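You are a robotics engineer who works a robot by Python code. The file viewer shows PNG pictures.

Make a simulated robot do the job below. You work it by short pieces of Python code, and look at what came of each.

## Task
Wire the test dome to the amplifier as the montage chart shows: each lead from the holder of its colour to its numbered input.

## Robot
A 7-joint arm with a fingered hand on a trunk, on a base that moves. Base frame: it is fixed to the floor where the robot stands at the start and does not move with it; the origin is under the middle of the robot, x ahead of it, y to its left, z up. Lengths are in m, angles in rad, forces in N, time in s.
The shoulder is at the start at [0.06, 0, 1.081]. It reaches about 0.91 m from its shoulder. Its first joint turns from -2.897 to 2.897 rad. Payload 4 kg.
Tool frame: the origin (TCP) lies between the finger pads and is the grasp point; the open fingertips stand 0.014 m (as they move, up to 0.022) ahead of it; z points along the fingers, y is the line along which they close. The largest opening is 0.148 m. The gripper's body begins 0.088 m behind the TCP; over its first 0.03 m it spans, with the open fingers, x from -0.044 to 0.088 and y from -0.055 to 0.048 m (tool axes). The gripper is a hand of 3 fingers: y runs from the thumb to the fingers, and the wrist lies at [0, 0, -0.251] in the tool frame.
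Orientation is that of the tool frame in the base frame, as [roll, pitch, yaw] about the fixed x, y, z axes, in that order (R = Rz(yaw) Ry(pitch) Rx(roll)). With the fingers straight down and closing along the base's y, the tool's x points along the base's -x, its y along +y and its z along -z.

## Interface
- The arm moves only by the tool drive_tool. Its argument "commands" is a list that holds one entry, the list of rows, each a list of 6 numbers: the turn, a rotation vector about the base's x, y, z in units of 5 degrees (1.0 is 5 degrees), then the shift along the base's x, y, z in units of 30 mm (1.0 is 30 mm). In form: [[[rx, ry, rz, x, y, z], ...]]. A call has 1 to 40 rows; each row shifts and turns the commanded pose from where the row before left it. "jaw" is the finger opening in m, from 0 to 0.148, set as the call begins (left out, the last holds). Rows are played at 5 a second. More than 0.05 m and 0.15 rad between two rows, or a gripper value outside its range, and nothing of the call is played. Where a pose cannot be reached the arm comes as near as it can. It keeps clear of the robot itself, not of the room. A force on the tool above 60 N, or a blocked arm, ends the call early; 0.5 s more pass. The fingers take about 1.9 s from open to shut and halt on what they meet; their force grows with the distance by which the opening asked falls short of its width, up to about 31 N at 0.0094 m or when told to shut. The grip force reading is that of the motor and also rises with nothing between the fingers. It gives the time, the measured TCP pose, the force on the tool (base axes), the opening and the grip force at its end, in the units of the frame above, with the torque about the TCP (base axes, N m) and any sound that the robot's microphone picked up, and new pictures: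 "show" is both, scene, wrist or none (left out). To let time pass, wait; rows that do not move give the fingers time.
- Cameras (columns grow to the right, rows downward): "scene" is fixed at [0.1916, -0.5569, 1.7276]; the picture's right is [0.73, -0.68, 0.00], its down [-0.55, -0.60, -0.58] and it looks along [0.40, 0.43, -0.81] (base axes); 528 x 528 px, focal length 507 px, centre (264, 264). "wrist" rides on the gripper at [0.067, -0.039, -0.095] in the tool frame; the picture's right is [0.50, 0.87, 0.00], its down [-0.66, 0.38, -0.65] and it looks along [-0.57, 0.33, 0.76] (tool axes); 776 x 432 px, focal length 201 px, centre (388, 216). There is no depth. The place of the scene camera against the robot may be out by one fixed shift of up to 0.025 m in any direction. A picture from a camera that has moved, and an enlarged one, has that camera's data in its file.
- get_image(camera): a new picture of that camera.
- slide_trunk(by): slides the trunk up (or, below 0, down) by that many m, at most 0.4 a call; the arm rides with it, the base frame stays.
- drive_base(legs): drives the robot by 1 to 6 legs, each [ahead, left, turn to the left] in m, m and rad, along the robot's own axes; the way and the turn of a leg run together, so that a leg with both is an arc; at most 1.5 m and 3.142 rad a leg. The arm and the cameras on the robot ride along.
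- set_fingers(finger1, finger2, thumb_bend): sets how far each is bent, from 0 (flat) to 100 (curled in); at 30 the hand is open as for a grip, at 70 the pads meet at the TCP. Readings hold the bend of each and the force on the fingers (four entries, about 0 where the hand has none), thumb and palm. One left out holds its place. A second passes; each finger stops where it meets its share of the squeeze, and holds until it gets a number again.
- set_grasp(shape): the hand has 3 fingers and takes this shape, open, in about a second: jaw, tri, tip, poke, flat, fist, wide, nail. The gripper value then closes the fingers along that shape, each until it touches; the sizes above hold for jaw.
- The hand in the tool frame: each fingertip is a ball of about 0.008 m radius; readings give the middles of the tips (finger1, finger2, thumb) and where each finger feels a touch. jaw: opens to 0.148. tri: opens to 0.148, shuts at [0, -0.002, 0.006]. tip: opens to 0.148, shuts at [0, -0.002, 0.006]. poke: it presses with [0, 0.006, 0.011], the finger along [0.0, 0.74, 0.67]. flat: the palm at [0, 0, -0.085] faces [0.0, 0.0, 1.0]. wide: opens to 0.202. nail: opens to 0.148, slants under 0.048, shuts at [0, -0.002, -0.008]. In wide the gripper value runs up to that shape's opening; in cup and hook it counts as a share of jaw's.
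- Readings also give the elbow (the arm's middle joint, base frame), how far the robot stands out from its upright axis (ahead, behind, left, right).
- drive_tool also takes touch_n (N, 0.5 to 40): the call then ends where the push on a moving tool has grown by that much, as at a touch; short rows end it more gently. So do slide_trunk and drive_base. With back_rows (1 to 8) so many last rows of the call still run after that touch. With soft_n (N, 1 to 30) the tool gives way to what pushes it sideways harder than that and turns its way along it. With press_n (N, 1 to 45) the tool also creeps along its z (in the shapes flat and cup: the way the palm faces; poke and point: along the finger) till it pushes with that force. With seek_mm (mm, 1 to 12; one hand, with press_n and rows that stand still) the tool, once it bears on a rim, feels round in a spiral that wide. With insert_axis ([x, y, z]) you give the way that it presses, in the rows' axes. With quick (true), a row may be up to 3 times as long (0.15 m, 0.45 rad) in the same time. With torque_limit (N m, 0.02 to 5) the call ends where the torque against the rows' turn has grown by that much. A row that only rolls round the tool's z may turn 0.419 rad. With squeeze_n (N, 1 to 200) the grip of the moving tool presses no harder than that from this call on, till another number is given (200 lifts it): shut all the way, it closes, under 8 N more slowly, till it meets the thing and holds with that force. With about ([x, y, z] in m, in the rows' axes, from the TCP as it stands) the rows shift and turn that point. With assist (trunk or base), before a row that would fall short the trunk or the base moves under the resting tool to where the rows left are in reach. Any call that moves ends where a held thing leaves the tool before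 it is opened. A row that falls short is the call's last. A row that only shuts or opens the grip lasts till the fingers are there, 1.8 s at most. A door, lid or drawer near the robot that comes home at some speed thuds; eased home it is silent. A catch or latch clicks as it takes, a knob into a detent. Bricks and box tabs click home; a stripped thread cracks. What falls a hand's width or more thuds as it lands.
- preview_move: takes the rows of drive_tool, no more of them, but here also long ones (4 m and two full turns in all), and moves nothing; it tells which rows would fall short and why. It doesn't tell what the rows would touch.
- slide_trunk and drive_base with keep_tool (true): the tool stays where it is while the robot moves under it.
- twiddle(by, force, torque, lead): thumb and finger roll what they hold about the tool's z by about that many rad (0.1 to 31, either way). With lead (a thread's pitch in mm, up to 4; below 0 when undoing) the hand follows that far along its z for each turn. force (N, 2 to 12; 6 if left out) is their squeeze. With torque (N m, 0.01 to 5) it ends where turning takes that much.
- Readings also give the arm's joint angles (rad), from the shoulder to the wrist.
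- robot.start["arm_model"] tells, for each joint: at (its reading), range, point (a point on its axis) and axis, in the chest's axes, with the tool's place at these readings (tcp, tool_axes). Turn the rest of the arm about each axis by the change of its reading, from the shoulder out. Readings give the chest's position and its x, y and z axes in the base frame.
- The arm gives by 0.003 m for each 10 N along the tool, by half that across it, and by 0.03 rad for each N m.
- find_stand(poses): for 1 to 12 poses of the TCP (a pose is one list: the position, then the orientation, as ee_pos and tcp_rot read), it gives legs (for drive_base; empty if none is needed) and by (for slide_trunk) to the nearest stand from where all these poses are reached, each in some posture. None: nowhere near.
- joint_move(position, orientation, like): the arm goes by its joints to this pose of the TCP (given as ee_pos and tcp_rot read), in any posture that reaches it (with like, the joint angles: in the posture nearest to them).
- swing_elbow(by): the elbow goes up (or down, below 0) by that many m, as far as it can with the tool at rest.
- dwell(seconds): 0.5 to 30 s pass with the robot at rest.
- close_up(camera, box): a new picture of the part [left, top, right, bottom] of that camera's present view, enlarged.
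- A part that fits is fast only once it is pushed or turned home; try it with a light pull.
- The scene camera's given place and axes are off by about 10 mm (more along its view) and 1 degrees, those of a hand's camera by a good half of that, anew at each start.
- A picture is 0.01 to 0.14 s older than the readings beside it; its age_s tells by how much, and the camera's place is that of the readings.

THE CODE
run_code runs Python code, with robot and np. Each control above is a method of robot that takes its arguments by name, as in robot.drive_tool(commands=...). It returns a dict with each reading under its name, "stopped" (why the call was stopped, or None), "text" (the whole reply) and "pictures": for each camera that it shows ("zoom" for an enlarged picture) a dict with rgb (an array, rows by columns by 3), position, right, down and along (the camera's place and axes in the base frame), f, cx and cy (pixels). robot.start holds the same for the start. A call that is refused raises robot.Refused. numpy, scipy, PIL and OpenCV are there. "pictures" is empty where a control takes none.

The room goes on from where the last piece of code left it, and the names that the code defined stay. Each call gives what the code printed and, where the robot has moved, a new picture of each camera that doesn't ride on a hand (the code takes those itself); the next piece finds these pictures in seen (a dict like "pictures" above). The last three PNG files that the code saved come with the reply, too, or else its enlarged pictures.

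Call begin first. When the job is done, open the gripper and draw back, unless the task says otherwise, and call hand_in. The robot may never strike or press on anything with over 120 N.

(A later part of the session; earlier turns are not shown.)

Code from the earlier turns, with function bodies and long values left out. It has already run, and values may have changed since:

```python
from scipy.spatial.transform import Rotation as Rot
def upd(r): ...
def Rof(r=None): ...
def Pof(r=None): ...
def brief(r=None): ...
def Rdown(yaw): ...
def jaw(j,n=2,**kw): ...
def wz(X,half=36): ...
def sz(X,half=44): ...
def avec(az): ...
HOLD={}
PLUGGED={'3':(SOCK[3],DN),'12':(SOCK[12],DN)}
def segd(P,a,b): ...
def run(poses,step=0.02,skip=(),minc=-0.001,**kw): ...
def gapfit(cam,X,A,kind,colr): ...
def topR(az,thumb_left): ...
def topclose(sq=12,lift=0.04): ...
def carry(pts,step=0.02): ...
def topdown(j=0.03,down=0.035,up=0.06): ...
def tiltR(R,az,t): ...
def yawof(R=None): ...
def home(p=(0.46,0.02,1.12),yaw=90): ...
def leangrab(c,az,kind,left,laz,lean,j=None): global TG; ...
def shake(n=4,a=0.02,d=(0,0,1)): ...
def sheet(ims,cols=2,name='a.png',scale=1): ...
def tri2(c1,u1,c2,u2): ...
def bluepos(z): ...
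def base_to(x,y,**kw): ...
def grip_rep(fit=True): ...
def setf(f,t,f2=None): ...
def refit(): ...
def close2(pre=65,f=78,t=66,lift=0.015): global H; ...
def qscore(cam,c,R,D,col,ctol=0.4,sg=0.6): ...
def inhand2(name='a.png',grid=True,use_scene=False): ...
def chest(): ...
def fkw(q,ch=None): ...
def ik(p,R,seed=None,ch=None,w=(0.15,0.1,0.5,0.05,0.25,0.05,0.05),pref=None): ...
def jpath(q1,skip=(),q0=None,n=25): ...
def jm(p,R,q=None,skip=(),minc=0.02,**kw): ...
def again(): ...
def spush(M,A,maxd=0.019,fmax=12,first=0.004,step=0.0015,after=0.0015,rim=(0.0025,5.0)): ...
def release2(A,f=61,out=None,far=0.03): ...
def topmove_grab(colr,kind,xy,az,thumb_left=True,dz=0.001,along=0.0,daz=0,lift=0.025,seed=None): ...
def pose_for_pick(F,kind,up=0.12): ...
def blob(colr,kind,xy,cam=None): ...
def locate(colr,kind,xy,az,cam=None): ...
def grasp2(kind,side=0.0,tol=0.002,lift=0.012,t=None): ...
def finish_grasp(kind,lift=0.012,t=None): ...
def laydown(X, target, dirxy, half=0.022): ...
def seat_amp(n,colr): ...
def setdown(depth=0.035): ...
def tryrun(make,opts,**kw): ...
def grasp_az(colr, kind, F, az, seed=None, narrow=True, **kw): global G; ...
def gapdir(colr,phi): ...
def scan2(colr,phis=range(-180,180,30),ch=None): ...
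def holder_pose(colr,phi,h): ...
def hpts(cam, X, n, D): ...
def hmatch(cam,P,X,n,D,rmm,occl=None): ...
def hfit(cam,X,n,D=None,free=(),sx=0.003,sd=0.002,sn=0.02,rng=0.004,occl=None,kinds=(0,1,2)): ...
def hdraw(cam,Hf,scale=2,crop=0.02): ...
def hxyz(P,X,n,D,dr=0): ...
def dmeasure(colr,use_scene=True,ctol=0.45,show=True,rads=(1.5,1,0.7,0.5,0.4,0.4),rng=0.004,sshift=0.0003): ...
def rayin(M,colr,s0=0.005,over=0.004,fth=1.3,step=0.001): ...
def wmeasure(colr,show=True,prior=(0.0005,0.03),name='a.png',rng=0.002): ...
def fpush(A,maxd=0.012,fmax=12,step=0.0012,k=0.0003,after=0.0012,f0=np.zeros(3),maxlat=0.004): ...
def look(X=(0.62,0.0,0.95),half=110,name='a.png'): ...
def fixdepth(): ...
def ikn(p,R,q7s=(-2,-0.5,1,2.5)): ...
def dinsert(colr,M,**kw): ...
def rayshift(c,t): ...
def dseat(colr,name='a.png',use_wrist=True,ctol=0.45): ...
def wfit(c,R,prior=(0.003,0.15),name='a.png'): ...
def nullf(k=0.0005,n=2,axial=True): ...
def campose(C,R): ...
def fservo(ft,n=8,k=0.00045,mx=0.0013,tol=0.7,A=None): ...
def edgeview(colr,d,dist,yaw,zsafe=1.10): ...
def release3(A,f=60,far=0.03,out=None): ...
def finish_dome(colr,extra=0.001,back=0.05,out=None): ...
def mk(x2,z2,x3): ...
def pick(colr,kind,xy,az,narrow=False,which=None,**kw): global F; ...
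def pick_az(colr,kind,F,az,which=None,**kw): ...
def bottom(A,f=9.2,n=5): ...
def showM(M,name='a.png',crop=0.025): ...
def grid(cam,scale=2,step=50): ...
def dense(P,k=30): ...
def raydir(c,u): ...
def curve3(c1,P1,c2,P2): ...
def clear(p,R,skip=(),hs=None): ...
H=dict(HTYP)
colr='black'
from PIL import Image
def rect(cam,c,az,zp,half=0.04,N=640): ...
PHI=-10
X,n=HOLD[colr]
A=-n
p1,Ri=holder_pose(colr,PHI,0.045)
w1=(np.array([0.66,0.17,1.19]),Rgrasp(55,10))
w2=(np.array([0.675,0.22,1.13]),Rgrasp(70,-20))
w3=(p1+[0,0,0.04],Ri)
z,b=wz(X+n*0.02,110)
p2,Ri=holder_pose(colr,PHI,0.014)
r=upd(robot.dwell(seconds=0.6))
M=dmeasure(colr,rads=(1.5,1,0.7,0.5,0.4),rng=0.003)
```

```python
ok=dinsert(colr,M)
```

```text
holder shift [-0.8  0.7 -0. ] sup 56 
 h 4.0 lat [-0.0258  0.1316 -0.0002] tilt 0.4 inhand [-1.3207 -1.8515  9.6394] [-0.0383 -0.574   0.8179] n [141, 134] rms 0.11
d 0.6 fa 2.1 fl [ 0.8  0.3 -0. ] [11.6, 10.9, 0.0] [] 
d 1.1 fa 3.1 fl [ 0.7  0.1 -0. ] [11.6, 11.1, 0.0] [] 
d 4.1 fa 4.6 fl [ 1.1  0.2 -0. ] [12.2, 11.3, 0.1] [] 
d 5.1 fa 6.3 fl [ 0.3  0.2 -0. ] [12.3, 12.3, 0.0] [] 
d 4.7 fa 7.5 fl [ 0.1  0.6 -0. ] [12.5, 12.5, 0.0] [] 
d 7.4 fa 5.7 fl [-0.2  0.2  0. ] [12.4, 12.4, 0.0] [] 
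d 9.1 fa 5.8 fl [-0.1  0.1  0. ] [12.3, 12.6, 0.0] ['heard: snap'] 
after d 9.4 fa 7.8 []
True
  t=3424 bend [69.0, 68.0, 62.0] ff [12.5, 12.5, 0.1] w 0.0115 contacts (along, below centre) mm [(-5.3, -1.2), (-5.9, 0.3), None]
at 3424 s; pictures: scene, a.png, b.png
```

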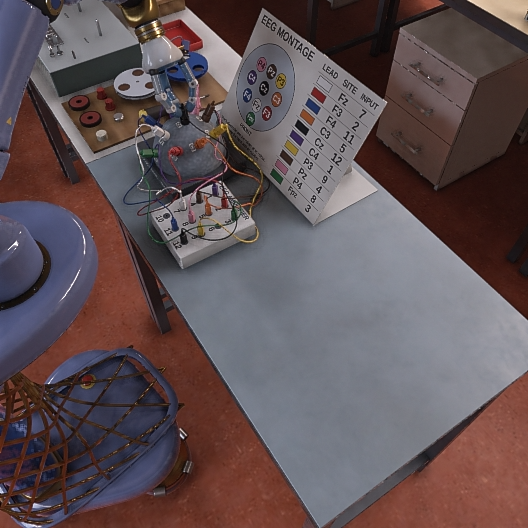

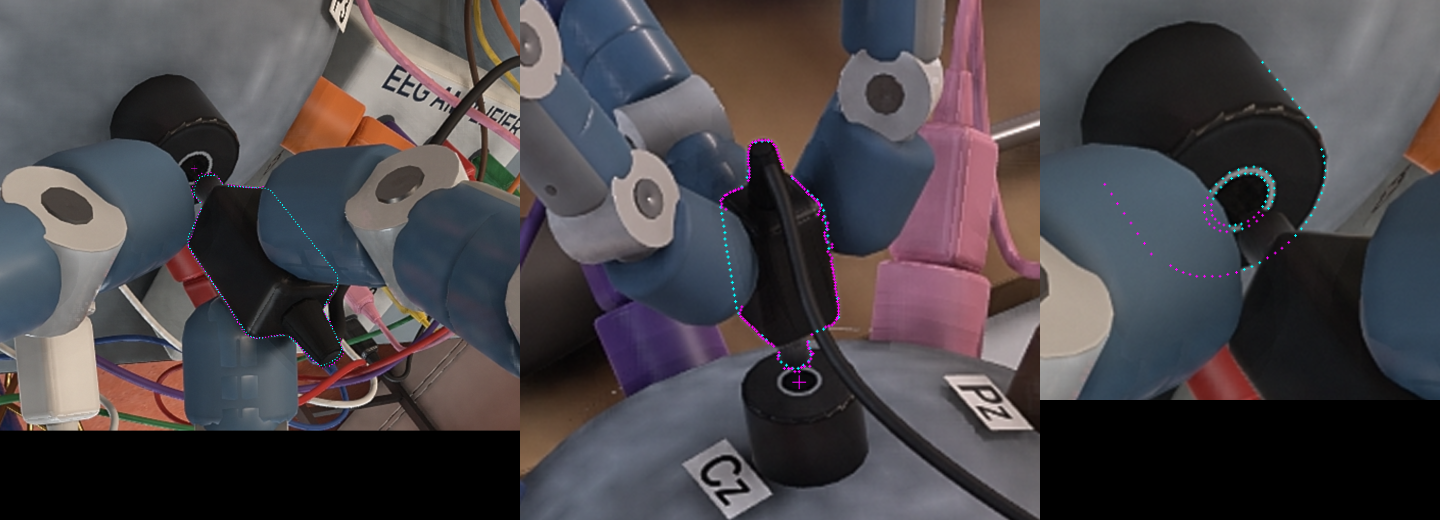

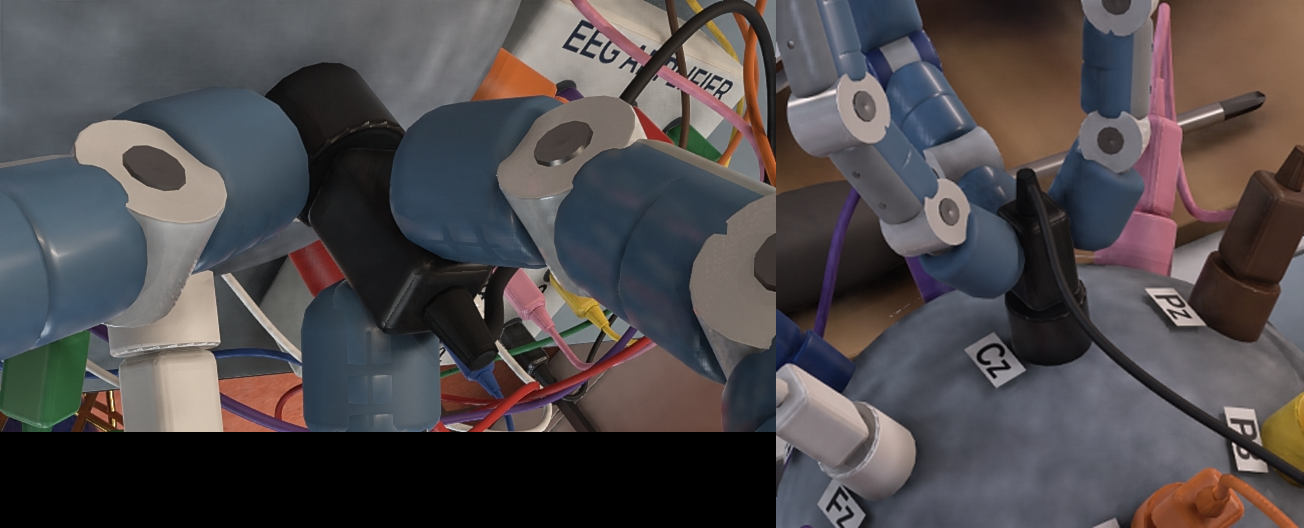

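```python
bottom(A)
finish_dome(colr,extra=0)
```

```text
press 8.4 [-0.3  1.4 -0. ] []
press 11.3 [-0.   1.5 -0. ] []
unloaded 10.9 -> [-1.48, 0.46, 4.49] []
[60.0, 60.0, 60.0] [0.0, 0.1, 0.0, 0.0, 0.0, 0.0] [0.8, 0.1, 0.8] [] [0.0, -0.0256, 0.0056]
[0.3, -0.2, 0.6] None []
[0.1, -0.7, 0.1] None []
every row is in reach
path [('p_purple', 46, 0), ('dome', 58, 0), ('p_brown', 60, 0), ('p_white', 61, 0)]
black gap 0.0 score 0.81
black gap 2.0 score 0.31
at 3435 s; pictures: scene, a.png
```

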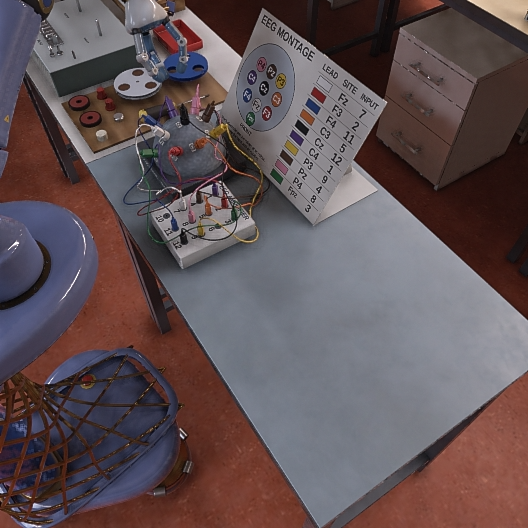

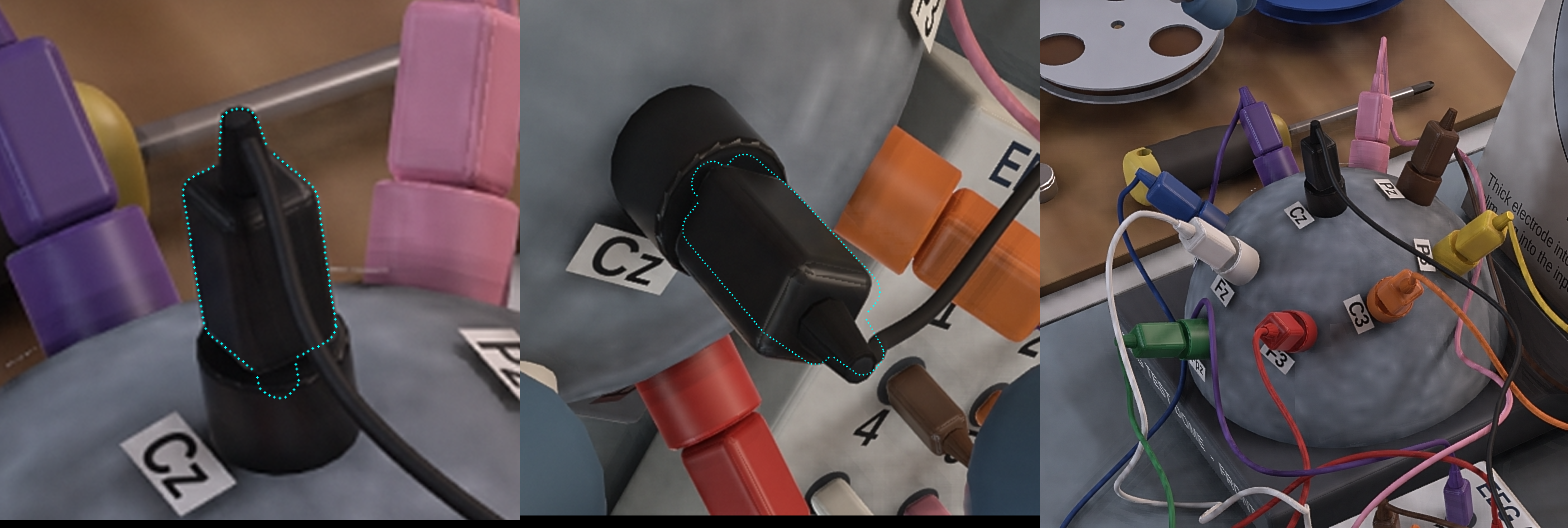

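```python
cols=['white','red','blue','orange','black','purple','yellow','brown','pink','green']
ims=[]
w=robot.get_image(camera='wrist')['pictures']['wrist'];cp=np.array(w['position'])
for c_ in cols:
    X_,n_=HOLD[c_];v=cp-X_;print(c_,'wrist view elev %.0f dist %.2f'%(np.degrees(np.arcsin(v@n_/np.linalg.norm(v))),np.linalg.norm(v)),'scene elev %.0f'%np.degrees(np.arcsin((np.array([0.1916,-0.5569,1.7276])-X_)@n_/np.linalg.norm(np.array([0.1916,-0.5569,1.7276])-X_))))
for c_ in ['red','orange','yellow','white','green','blue']:
    X_,n_=HOLD[c_];z,b=wz(X_+n_*0.005,22);ims.append(z)
sheet(ims,3,'a.png',0.7)
Image.fromarray(w['rgb']).save('b.png')
```

```text
white wrist view elev 15 dist 0.25 scene elev 41
red wrist view elev -8 dist 0.29 scene elev 72
blue wrist view elev 28 dist 0.23 scene elev 9
orange wrist view elev -2 dist 0.28 scene elev 72
black wrist view elev 44 dist 0.21 scene elev 38
purple wrist view elev 64 dist 0.20 scene elev -2
yellow wrist view elev 7 dist 0.26 scene elev 39
brown wrist view elev 40 dist 0.22 scene elev 19
pink wrist view elev 61 dist 0.20 scene elev -5
green wrist view elev -11 dist 0.29 scene elev 27
at 3435 s; pictures: a.png, b.png
```

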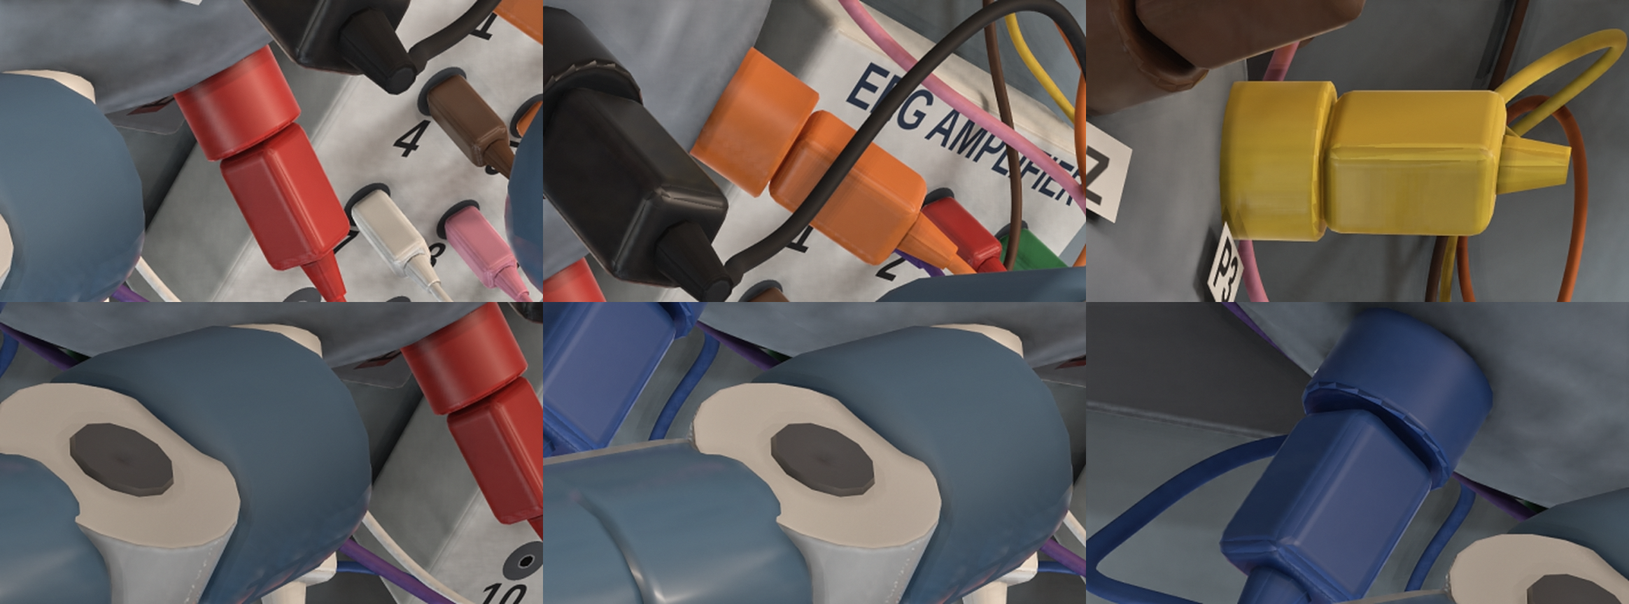

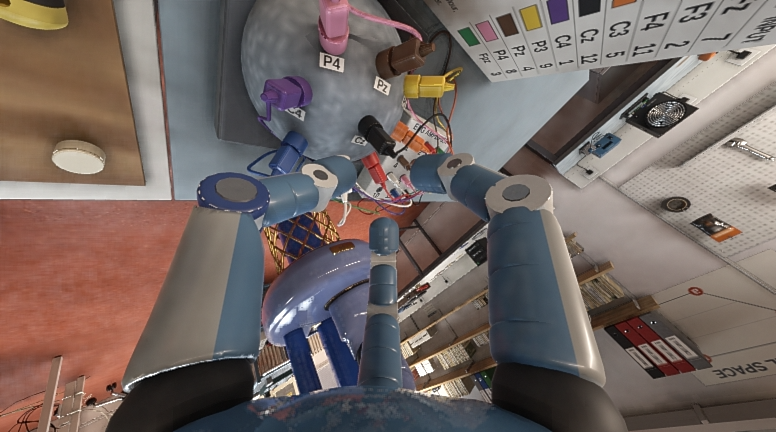

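```python
ims=[]
for c_ in ['blue','purple','pink','brown','green','white','black','yellow']:
    X_,n_=HOLD[c_];s=sz(X_+n_*0.012,22);ims.append(gapfit(s,X_,-n_,'thick',c_))
sheet(ims,4,'a.png',0.8)
MAP={'white':7,'red':2,'blue':11,'orange':5,'black':12,'purple':1,'yellow':9,'brown':4,'pink':8,'green':3}
ims=[]
for c_,k in MAP.items():
    X_,A_=PLUGGED[str(k)] if str(k) in PLUGGED else PLUGGED[k];s=sz(X_-A_*0.010,22);ims.append(gapfit(s,X_,A_,'slim',c_))
sheet(ims,5,'b.png',0.7)
```

```text
blue gap 0.4 score 0.72
purple gap -0.6 score 0.74
pink gap -1.4 score 0.61
brown gap 0.4 score 0.64
green gap -0.2 score 0.63
white gap 0.4 score 0.60
black gap 0.0 score 0.83
yellow gap 0.0 score 0.74
white gap -0.4 score 0.32
red gap 0.0 score 0.76
blue gap 0.2 score 0.72
orange gap 0.2 score 0.67
black gap 0.2 score 0.69
purple gap 0.6 score 0.80
yellow gap 0.4 score 0.66
brown gap -0.8 score 0.52
pink gap -0.2 score 0.69
green gap 0.0 score 0.74
at 3435 s; pictures: a.png, b.png
```

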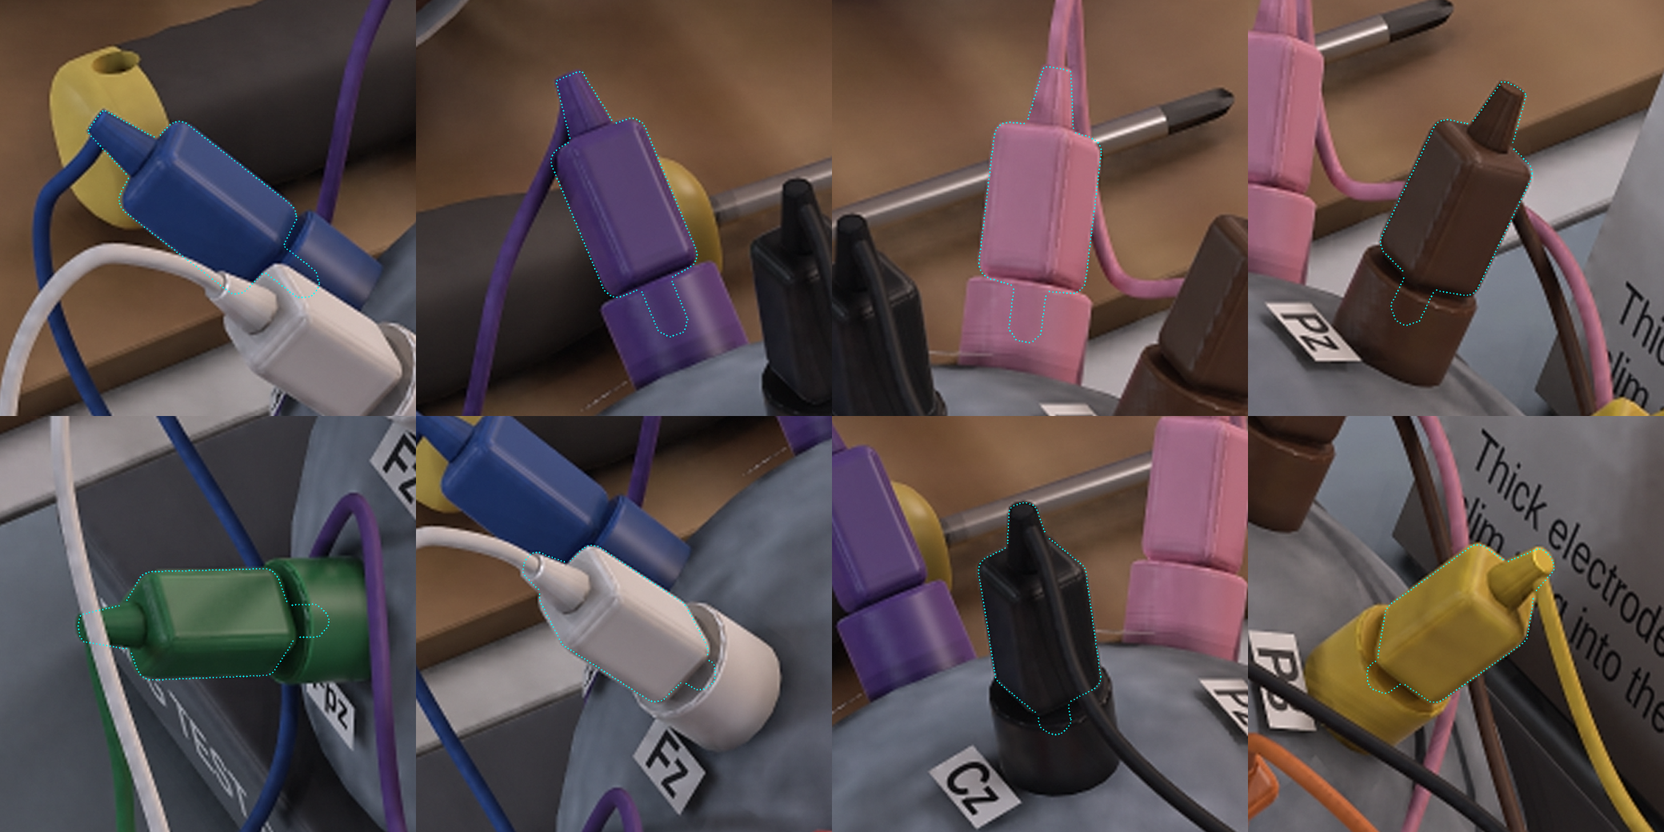

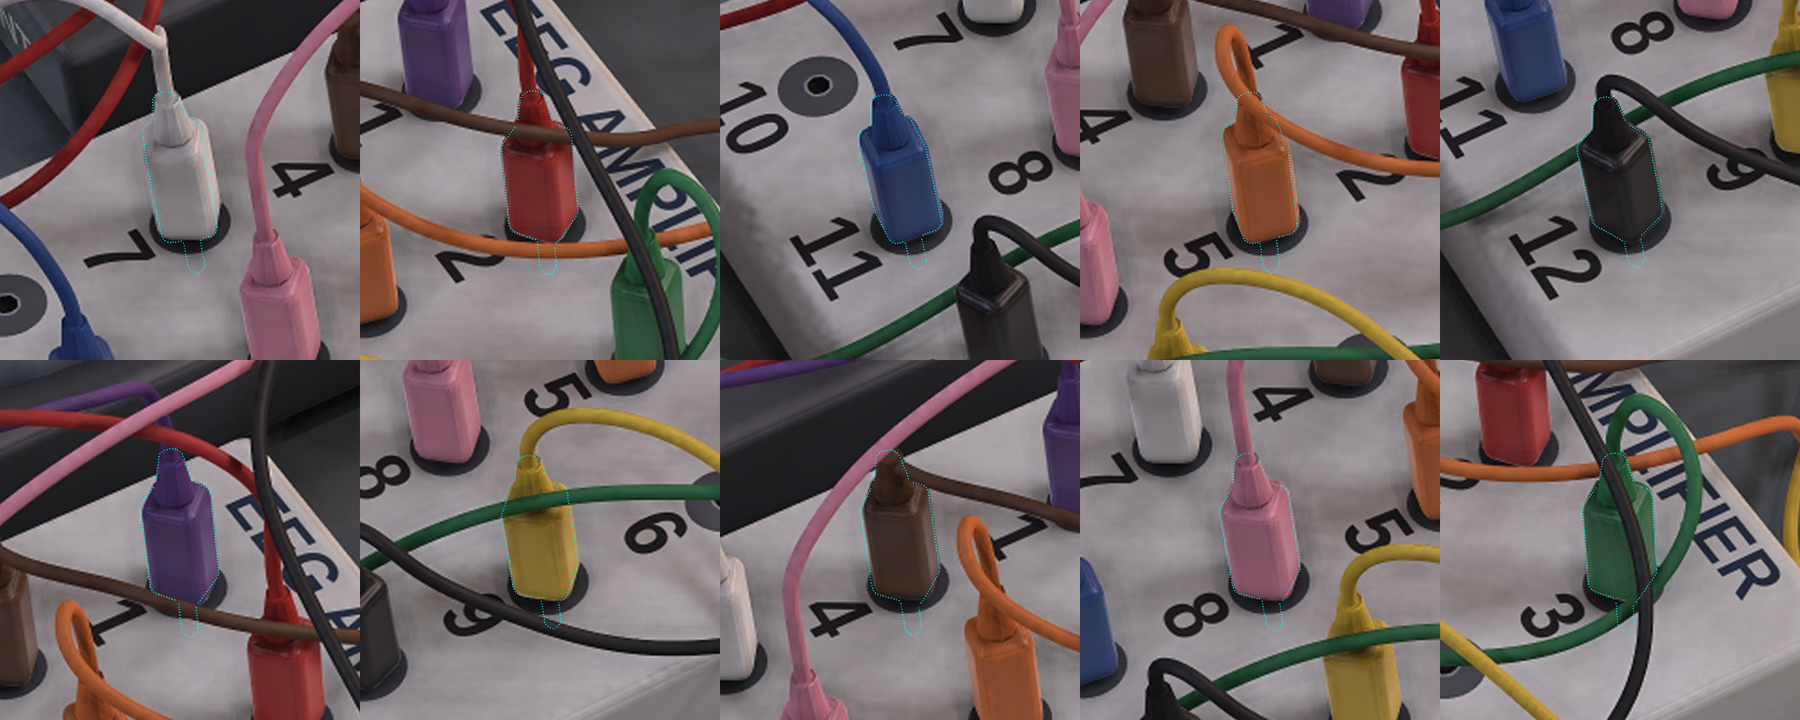

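```python
run([(Pof()+[-0.01,0,0.05],Rof())],step=0.015,touch_n=4);brief()
X_,n_=HOLD['green'];d=np.array([0.25,-0.55,0.79]);d-=n_*(d@n_);d/=np.linalg.norm(d);C=X_+d*0.34;print(C)
for yaw in (-120,-90,-60,-30,0,30):
    Rv=Rdown(yaw);pv=campose(C,Rv);v=Rv.T@(X_-C);al=np.array([-0.57,0.33,0.76])
    print(yaw,np.round(pv,3),'px',np.round([388+201*(v@[0.5,0.87,0])/(v@al),216+201*(v@[-0.66,0.38,-0.65])/(v@al)]),np.round(ikn(pv,Rv)[:1],2).tolist())
```

```text
every row is in reach
path [('p_black', 60, 0), ('p_purple', 83, 0), ('h_black', 92, 0), ('p_white', 99, 0)]
t=3438 pos [0.6852, 0.2989, 1.1251] rot [2.521, -0.03, -0.149] F [0.1, -0.1, 1.2] M [0.02, -0.02, -0.01] q [-0.49, 0.82, 0.122, 0.953, -0.56, 1.784, 2.327] stopped: None
[0.6835 0.0743 1.1952]
-120 [0.683 0.152 1.1  ] px [441. 196.] [[-0.03, 0.44, 0.01, 1.54, -0.0, 1.17, -2.57]]
-90 [0.644 0.141 1.1  ] px [376. 205.] [[0.57, 0.41, 0.76, 1.71, -0.31, 1.14, -2.86]]
-60 [0.616 0.113 1.1  ] px [312. 186.] [[1.06, 0.99, 1.69, 1.82, -0.98, 1.53, -2.87]]
-30 [0.606 0.074 1.1  ] px [243. 131.] [[0.14, 0.23, -0.0, 1.85, 0.0, 1.07, 1.96]]
0 [0.616 0.035 1.1  ] px [172.  17.] [[0.23, 0.27, -0.0, 1.78, 0.0, 1.09, 1.35]]
30 [0.645 0.007 1.1  ] px [ 118. -210.] [[0.27, 0.37, -0.0, 1.64, 0.0, 1.13, 0.78]]
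at 3438 s; pictures: scene
```

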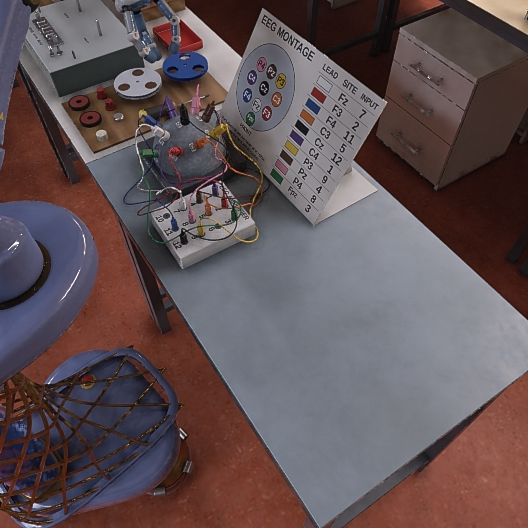

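```python
Rv=Rdown(-30);pv=campose(C,Rv)
run([(np.array([0.64,0.2,1.13]),Rdown(-20)),(pv,Rv)],step=0.025,minc=0.03,touch_n=5);brief()
w=robot.get_image(camera='wrist')['pictures']['wrist'];cp=np.array(w['position'])
ims=[]
for c_ in ['green','white','brown','blue']:
    X_,n_=HOLD[c_];v=cp-X_;print(c_,'elev %.0f'%np.degrees(np.arcsin(v@n_/np.linalg.norm(v))));ims.append(wz(X_+n_*0.004,16)[0])
sheet(ims,2,'a.png')
Image.fromarray(w['rgb']).save('b.png')
```

```text
every row is in reach
path [('p_black', 89, 0), ('p_orange', 118, 1), ('p_white', 121, 0), ('h_black', 128, 0)]
t=3448 pos [0.6037, 0.0755, 1.0988] rot [-3.142, 0.0, -0.524] F [0.3, -0.3, -0.5] M [-0.02, 0.0, 0.02] q [0.209, 0.222, 0.082, 1.85, -0.023, 1.07, 1.986] stopped: None
green elev 0
white elev 28
brown elev 36
blue elev 1
at 3448 s; pictures: scene, a.png, b.png
```

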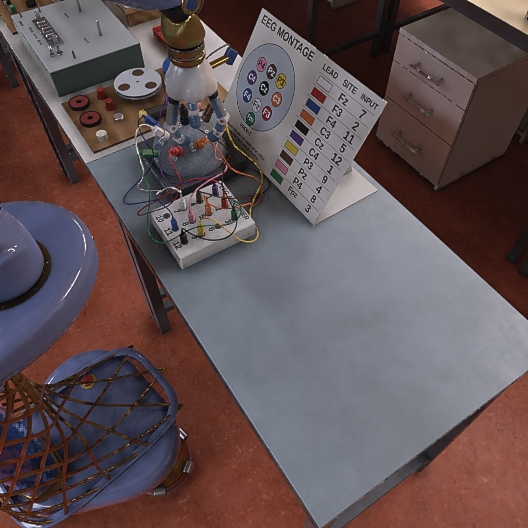

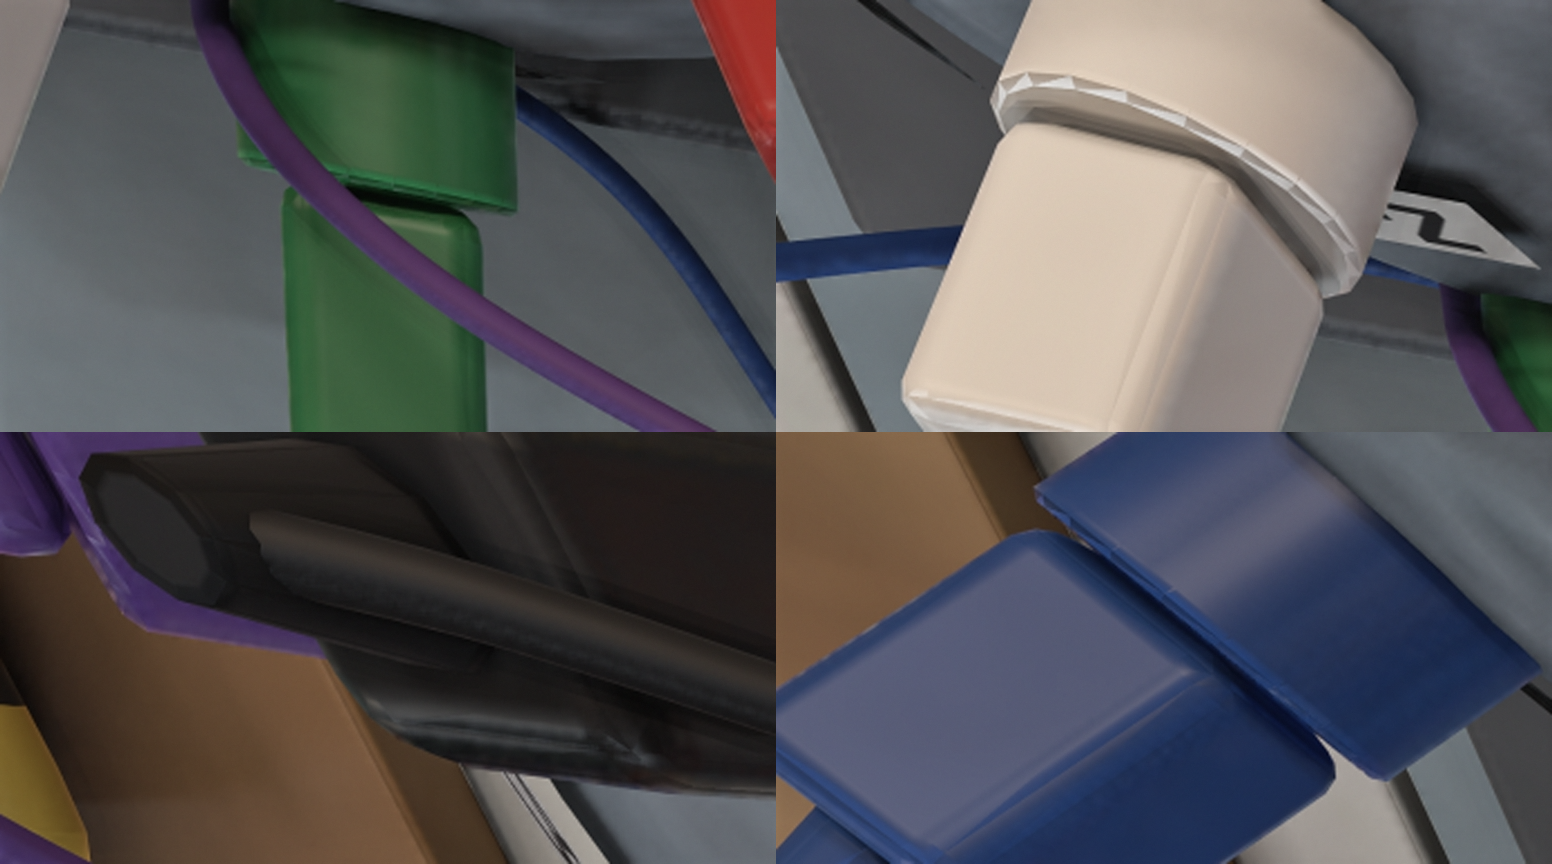

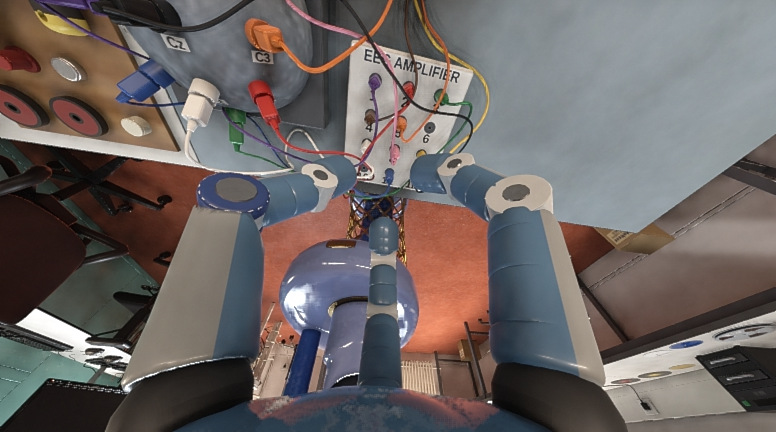

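```python
def camR(az,pitch=0,roll=0):
    al=np.array([-0.57,0.33,0.76]);al/=np.linalg.norm(al);rt=np.array([0.5,0.87,0]);rt-=al*(rt@al);rt/=np.linalg.norm(rt);dn=np.cross(al,rt)
    a=avec(az)*np.cos(np.radians(pitch))+np.array([0,0,np.sin(np.radians(pitch))]);u=np.array([0,0,1.]);u-=a*(u@a);u/=np.linalg.norm(u)
    u=Rot.from_rotvec(a*np.radians(roll)).as_matrix()@u
    return np.stack([np.cross(u,a),u,a],1)@np.stack([rt,dn,al],0)
for az in (70,85,100):
  for pit in (-20,):
    Rv=camR(az,pit);Cc=np.array([0.58,-0.25,0.965]);pv=campose(Cc,Rv);o=clear(pv,Rv)
    print(az,pit,np.round(pv,3),np.round(ikn(pv,Rv),2).tolist(),sorted((round(v*1e3),k) for k,v in o.items())[:3])
```

```text
70 -20 [ 0.619 -0.143  0.92 ] [[1.3, 1.07, 0.83, 1.46, -0.27, 1.03, -2.84], [0.68, 0.89, -0.19, 1.46, 0.67, 1.15, 2.82], [0.5, 0.94, -0.46, 1.46, 0.87, 1.25, 2.7]] [(48, 'table'), (97, 'amp'), (109, 'p_3')]
85 -20 [ 0.59  -0.136  0.92 ] [[1.42, 1.23, 1.1, 1.45, -0.6, 1.25, -2.85], [0.84, 0.89, 0.06, 1.45, 0.37, 1.17, 2.76], [0.69, 0.9, -0.17, 1.45, 0.54, 1.22, 2.65]] [(48, 'table'), (96, 'amp'), (105, 'p_3')]
100 -20 [ 0.56  -0.138  0.92 ] [[1.49, 1.46, 1.4, 1.44, -0.95, 1.55, -2.89], [0.82, 0.89, 0.04, 1.44, 0.27, 1.25, 2.56], [0.66, 0.9, -0.21, 1.44, 0.46, 1.29, 2.44], [0.74, 0.9, -0.09, 1.44, 0.37, 1.27, 2.5]] [(48, 'table'), (104, 'amp'), (118, 'p_9')]
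at 3448 s; pictures: none, as the robot has not moved
```

```python
Rv=camR(100,-20);pv=campose(np.array([0.58,-0.26,0.965]),Rv)
wps=[(np.array([0.57,-0.14,1.08]),Rv),(pv,Rv)]
run(wps[:1],step=0.025,minc=0.03);jaw(0.10,3);run(wps[1:],step=0.02,minc=0.02,touch_n=5);brief()
w=robot.get_image(camera='wrist')['pictures']['wrist']
z1=wz(np.array([0.555,0.075,0.91]),45)[0];z2=wz(HOLD['black'][0]+[0,0,0.005],12)[0]
sheet([z1,z2],2,'a.png');Image.fromarray(w['rgb']).save('b.png')
```

```text
every row is in reach
path [('p_3', 140, 0), ('p_5', 144, 0), ('p_2', 144, 0), ('p_9', 145, 0)]
every row is in reach
path [('table', 48, 0), ('amp', 113, 0), ('p_9', 128, 0), ('p_3', 129, 0)]
t=3460 pos [0.5593, -0.1482, 0.9193] rot [2.871, 0.438, -1.981] F [-1.3, -0.2, 0.2] M [0.04, 0.01, 0.01] q [0.696, 0.92, -0.182, 1.401, 0.426, 1.304, 2.449] stopped: None
at 3460 s; pictures: scene, a.png, b.png
```

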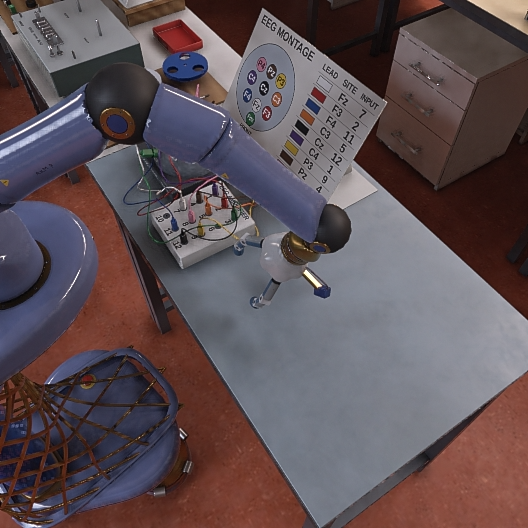

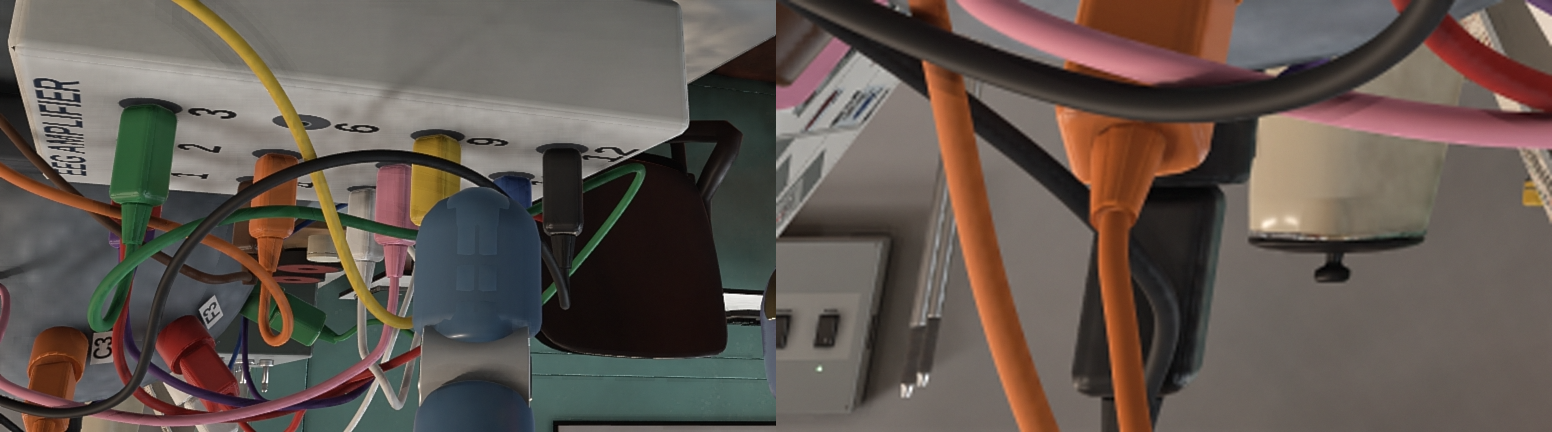

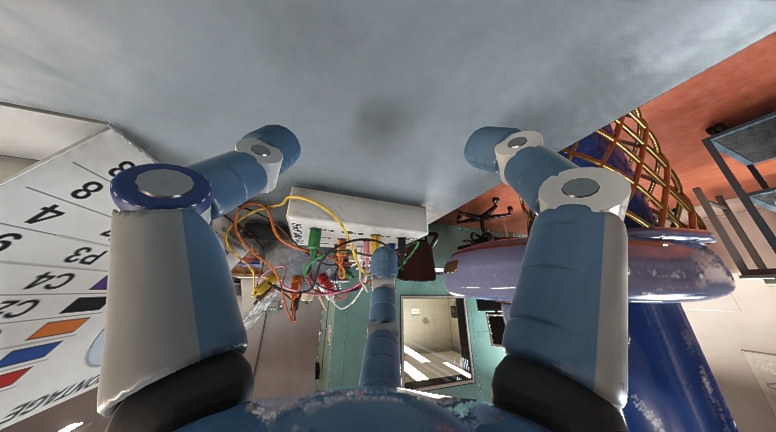

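```python
run([(Pof()+[0.05,0,0.0],Rof())],step=0.015,minc=0.02,touch_n=5)
ims=[]
for c_,k in MAP.items():
    X_,A_=PLUGGED[str(k)];z=wz(X_-A_*0.004,8)[0];im=Image.fromarray(z['rgb'][::-1,::-1].copy()).crop((172,0,604,432));ims.append(im)
sheet(ims,5,'a.png',0.8)
z1=wz(np.array([0.555,0.075,0.91]),50)[0];Image.fromarray(z1['rgb'][::-1,::-1].copy()).resize((1552,864)).save('b.png')
```

```text
every row is in reach
path [('table', 48, 0), ('amp', 105, 0), ('p_3', 115, 0), ('p_9', 129, 0)]
at 3463 s; pictures: scene, a.png, b.png
```

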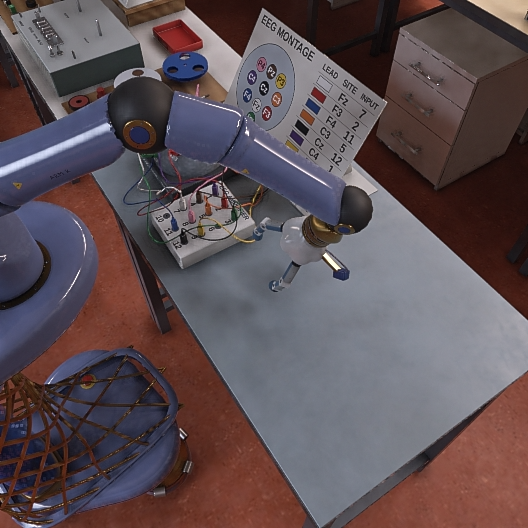

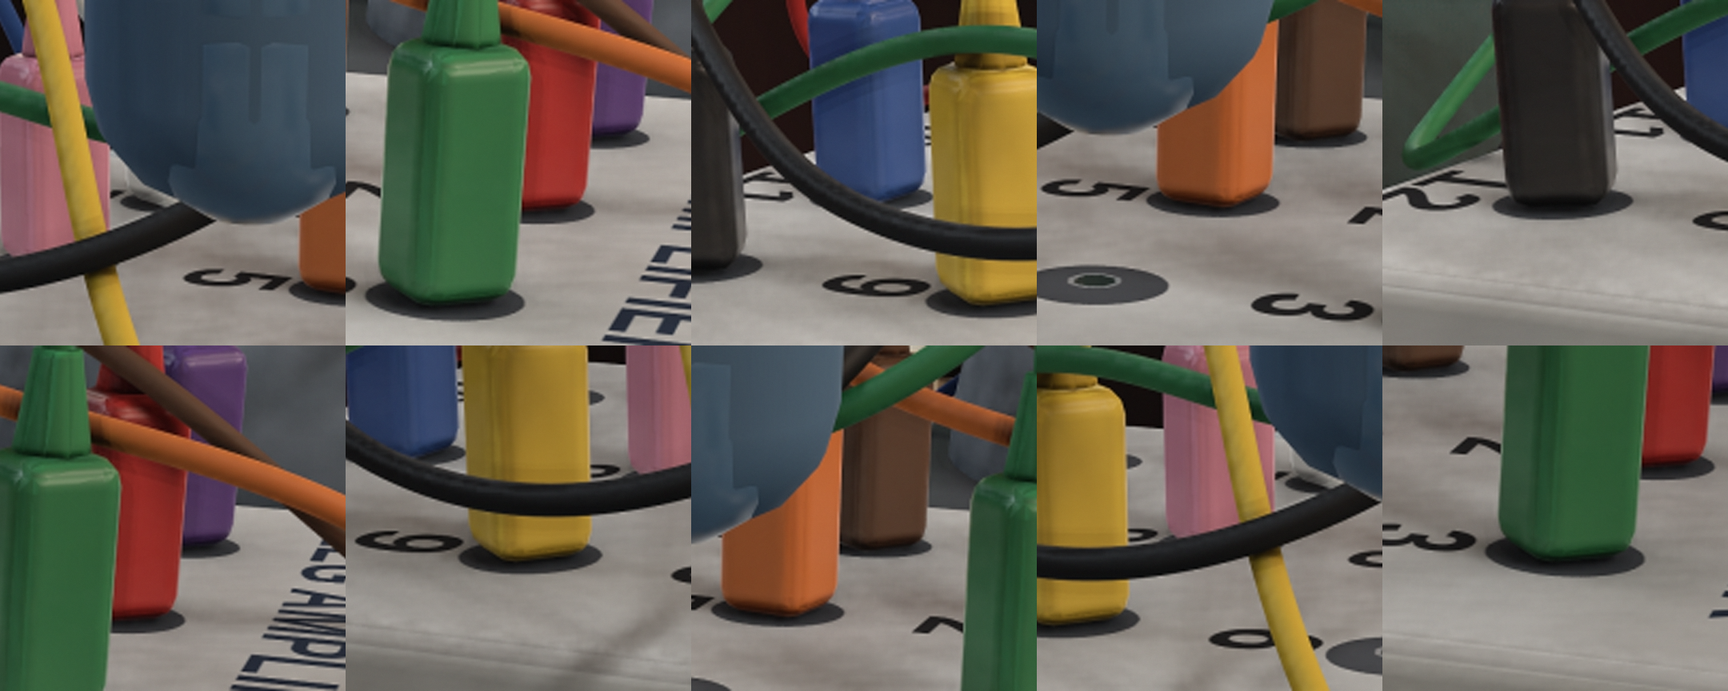

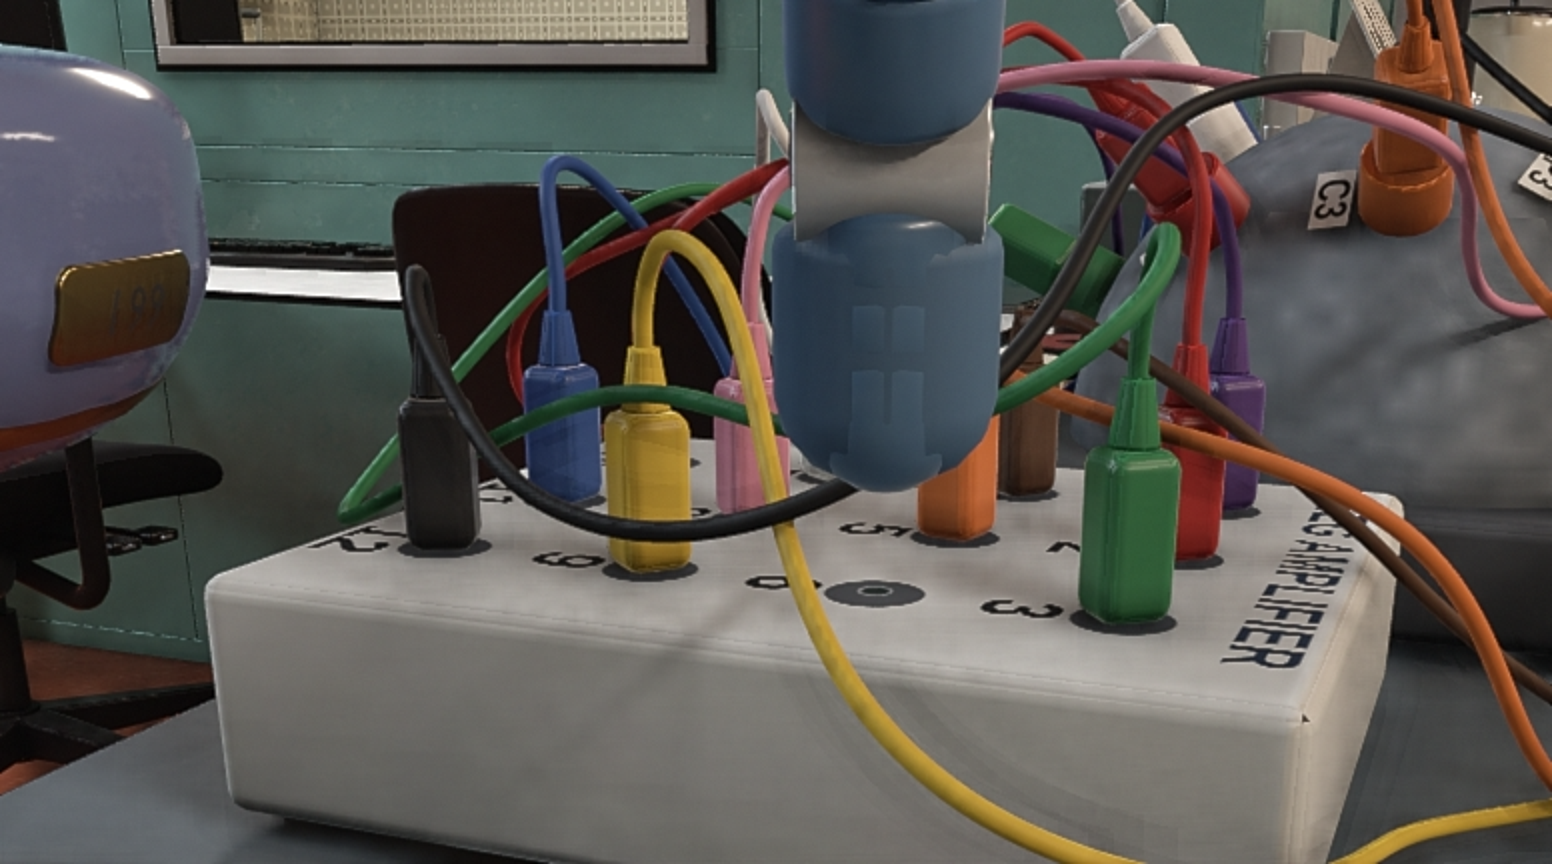

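```python
run([(Pof()+[0,-0.03,0.16],Rof())],step=0.02,minc=0.02)
base_to(0.03,0.0)
run([(np.array([0.42,-0.36,1.15]),Rdown(-90))],step=0.025,minc=0.03)
jaw(0.148,3);upd(robot.dwell(seconds=3));brief()
def sc(box): return robot.close_up(camera='scene',box=box)['pictures']['zoom']
sheet([sc([215,0,395,230]),sc([120,85,280,275])],2,'a.png',1.5)
for c_,k in MAP.items():
    X_,A_=PLUGGED[str(k)];gapfit(sz(X_-A_*0.010,22),X_,A_,'slim',c_)
print()
for c_ in cols:
    X_,n_=HOLD[c_];gapfit(sz(X_+n_*0.012,22),X_,-n_,'thick',c_)
```

```text
every row is in reach
path [('table', 65, 0), ('amp', 110, 0), ('p_3', 119, 0), ('p_9', 145, 0)]
base [0.0291, 0.0021, 0.012] None [0.5035, -0.3055, 1.0801]
every row is in reach
path [('table', 216, 0), ('p_9', 340, 0), ('amp', 342, 0), ('p_12', 343, 0)]
t=3474 pos [0.4203, -0.3597, 1.15] rot [3.14, 0.001, -1.576] F [0.2, 0.4, 1.0] M [-0.02, 0.0, -0.02] q [0.623, 0.421, -0.304, 1.422, 0.126, 1.319, 2.224] stopped: None
white gap -0.6 score 0.38
red gap 6.4 score 0.10
blue gap 0.2 score 0.71
orange gap 0.0 score 0.67
black gap 0.0 score 0.67
purple gap -1.0 score 0.00
yellow gap 0.4 score 0.67
brown gap -0.2 score 0.17
pink gap 0.0 score 0.69
green gap -0.4 score 0.60

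white gap -1.6 score 0.00
red gap -1.6 score 0.00
blue gap -1.6 score 0.00
orange gap -1.6 score 0.00
black gap 0.2 score 0.60
purple gap -0.4 score 0.61
yellow gap 6.4 score 0.12
brown gap 0.4 score 0.64
pink gap -1.2 score 0.62
green gap 5.4 score 0.00
at 3474 s; pictures: scene, a.png
```

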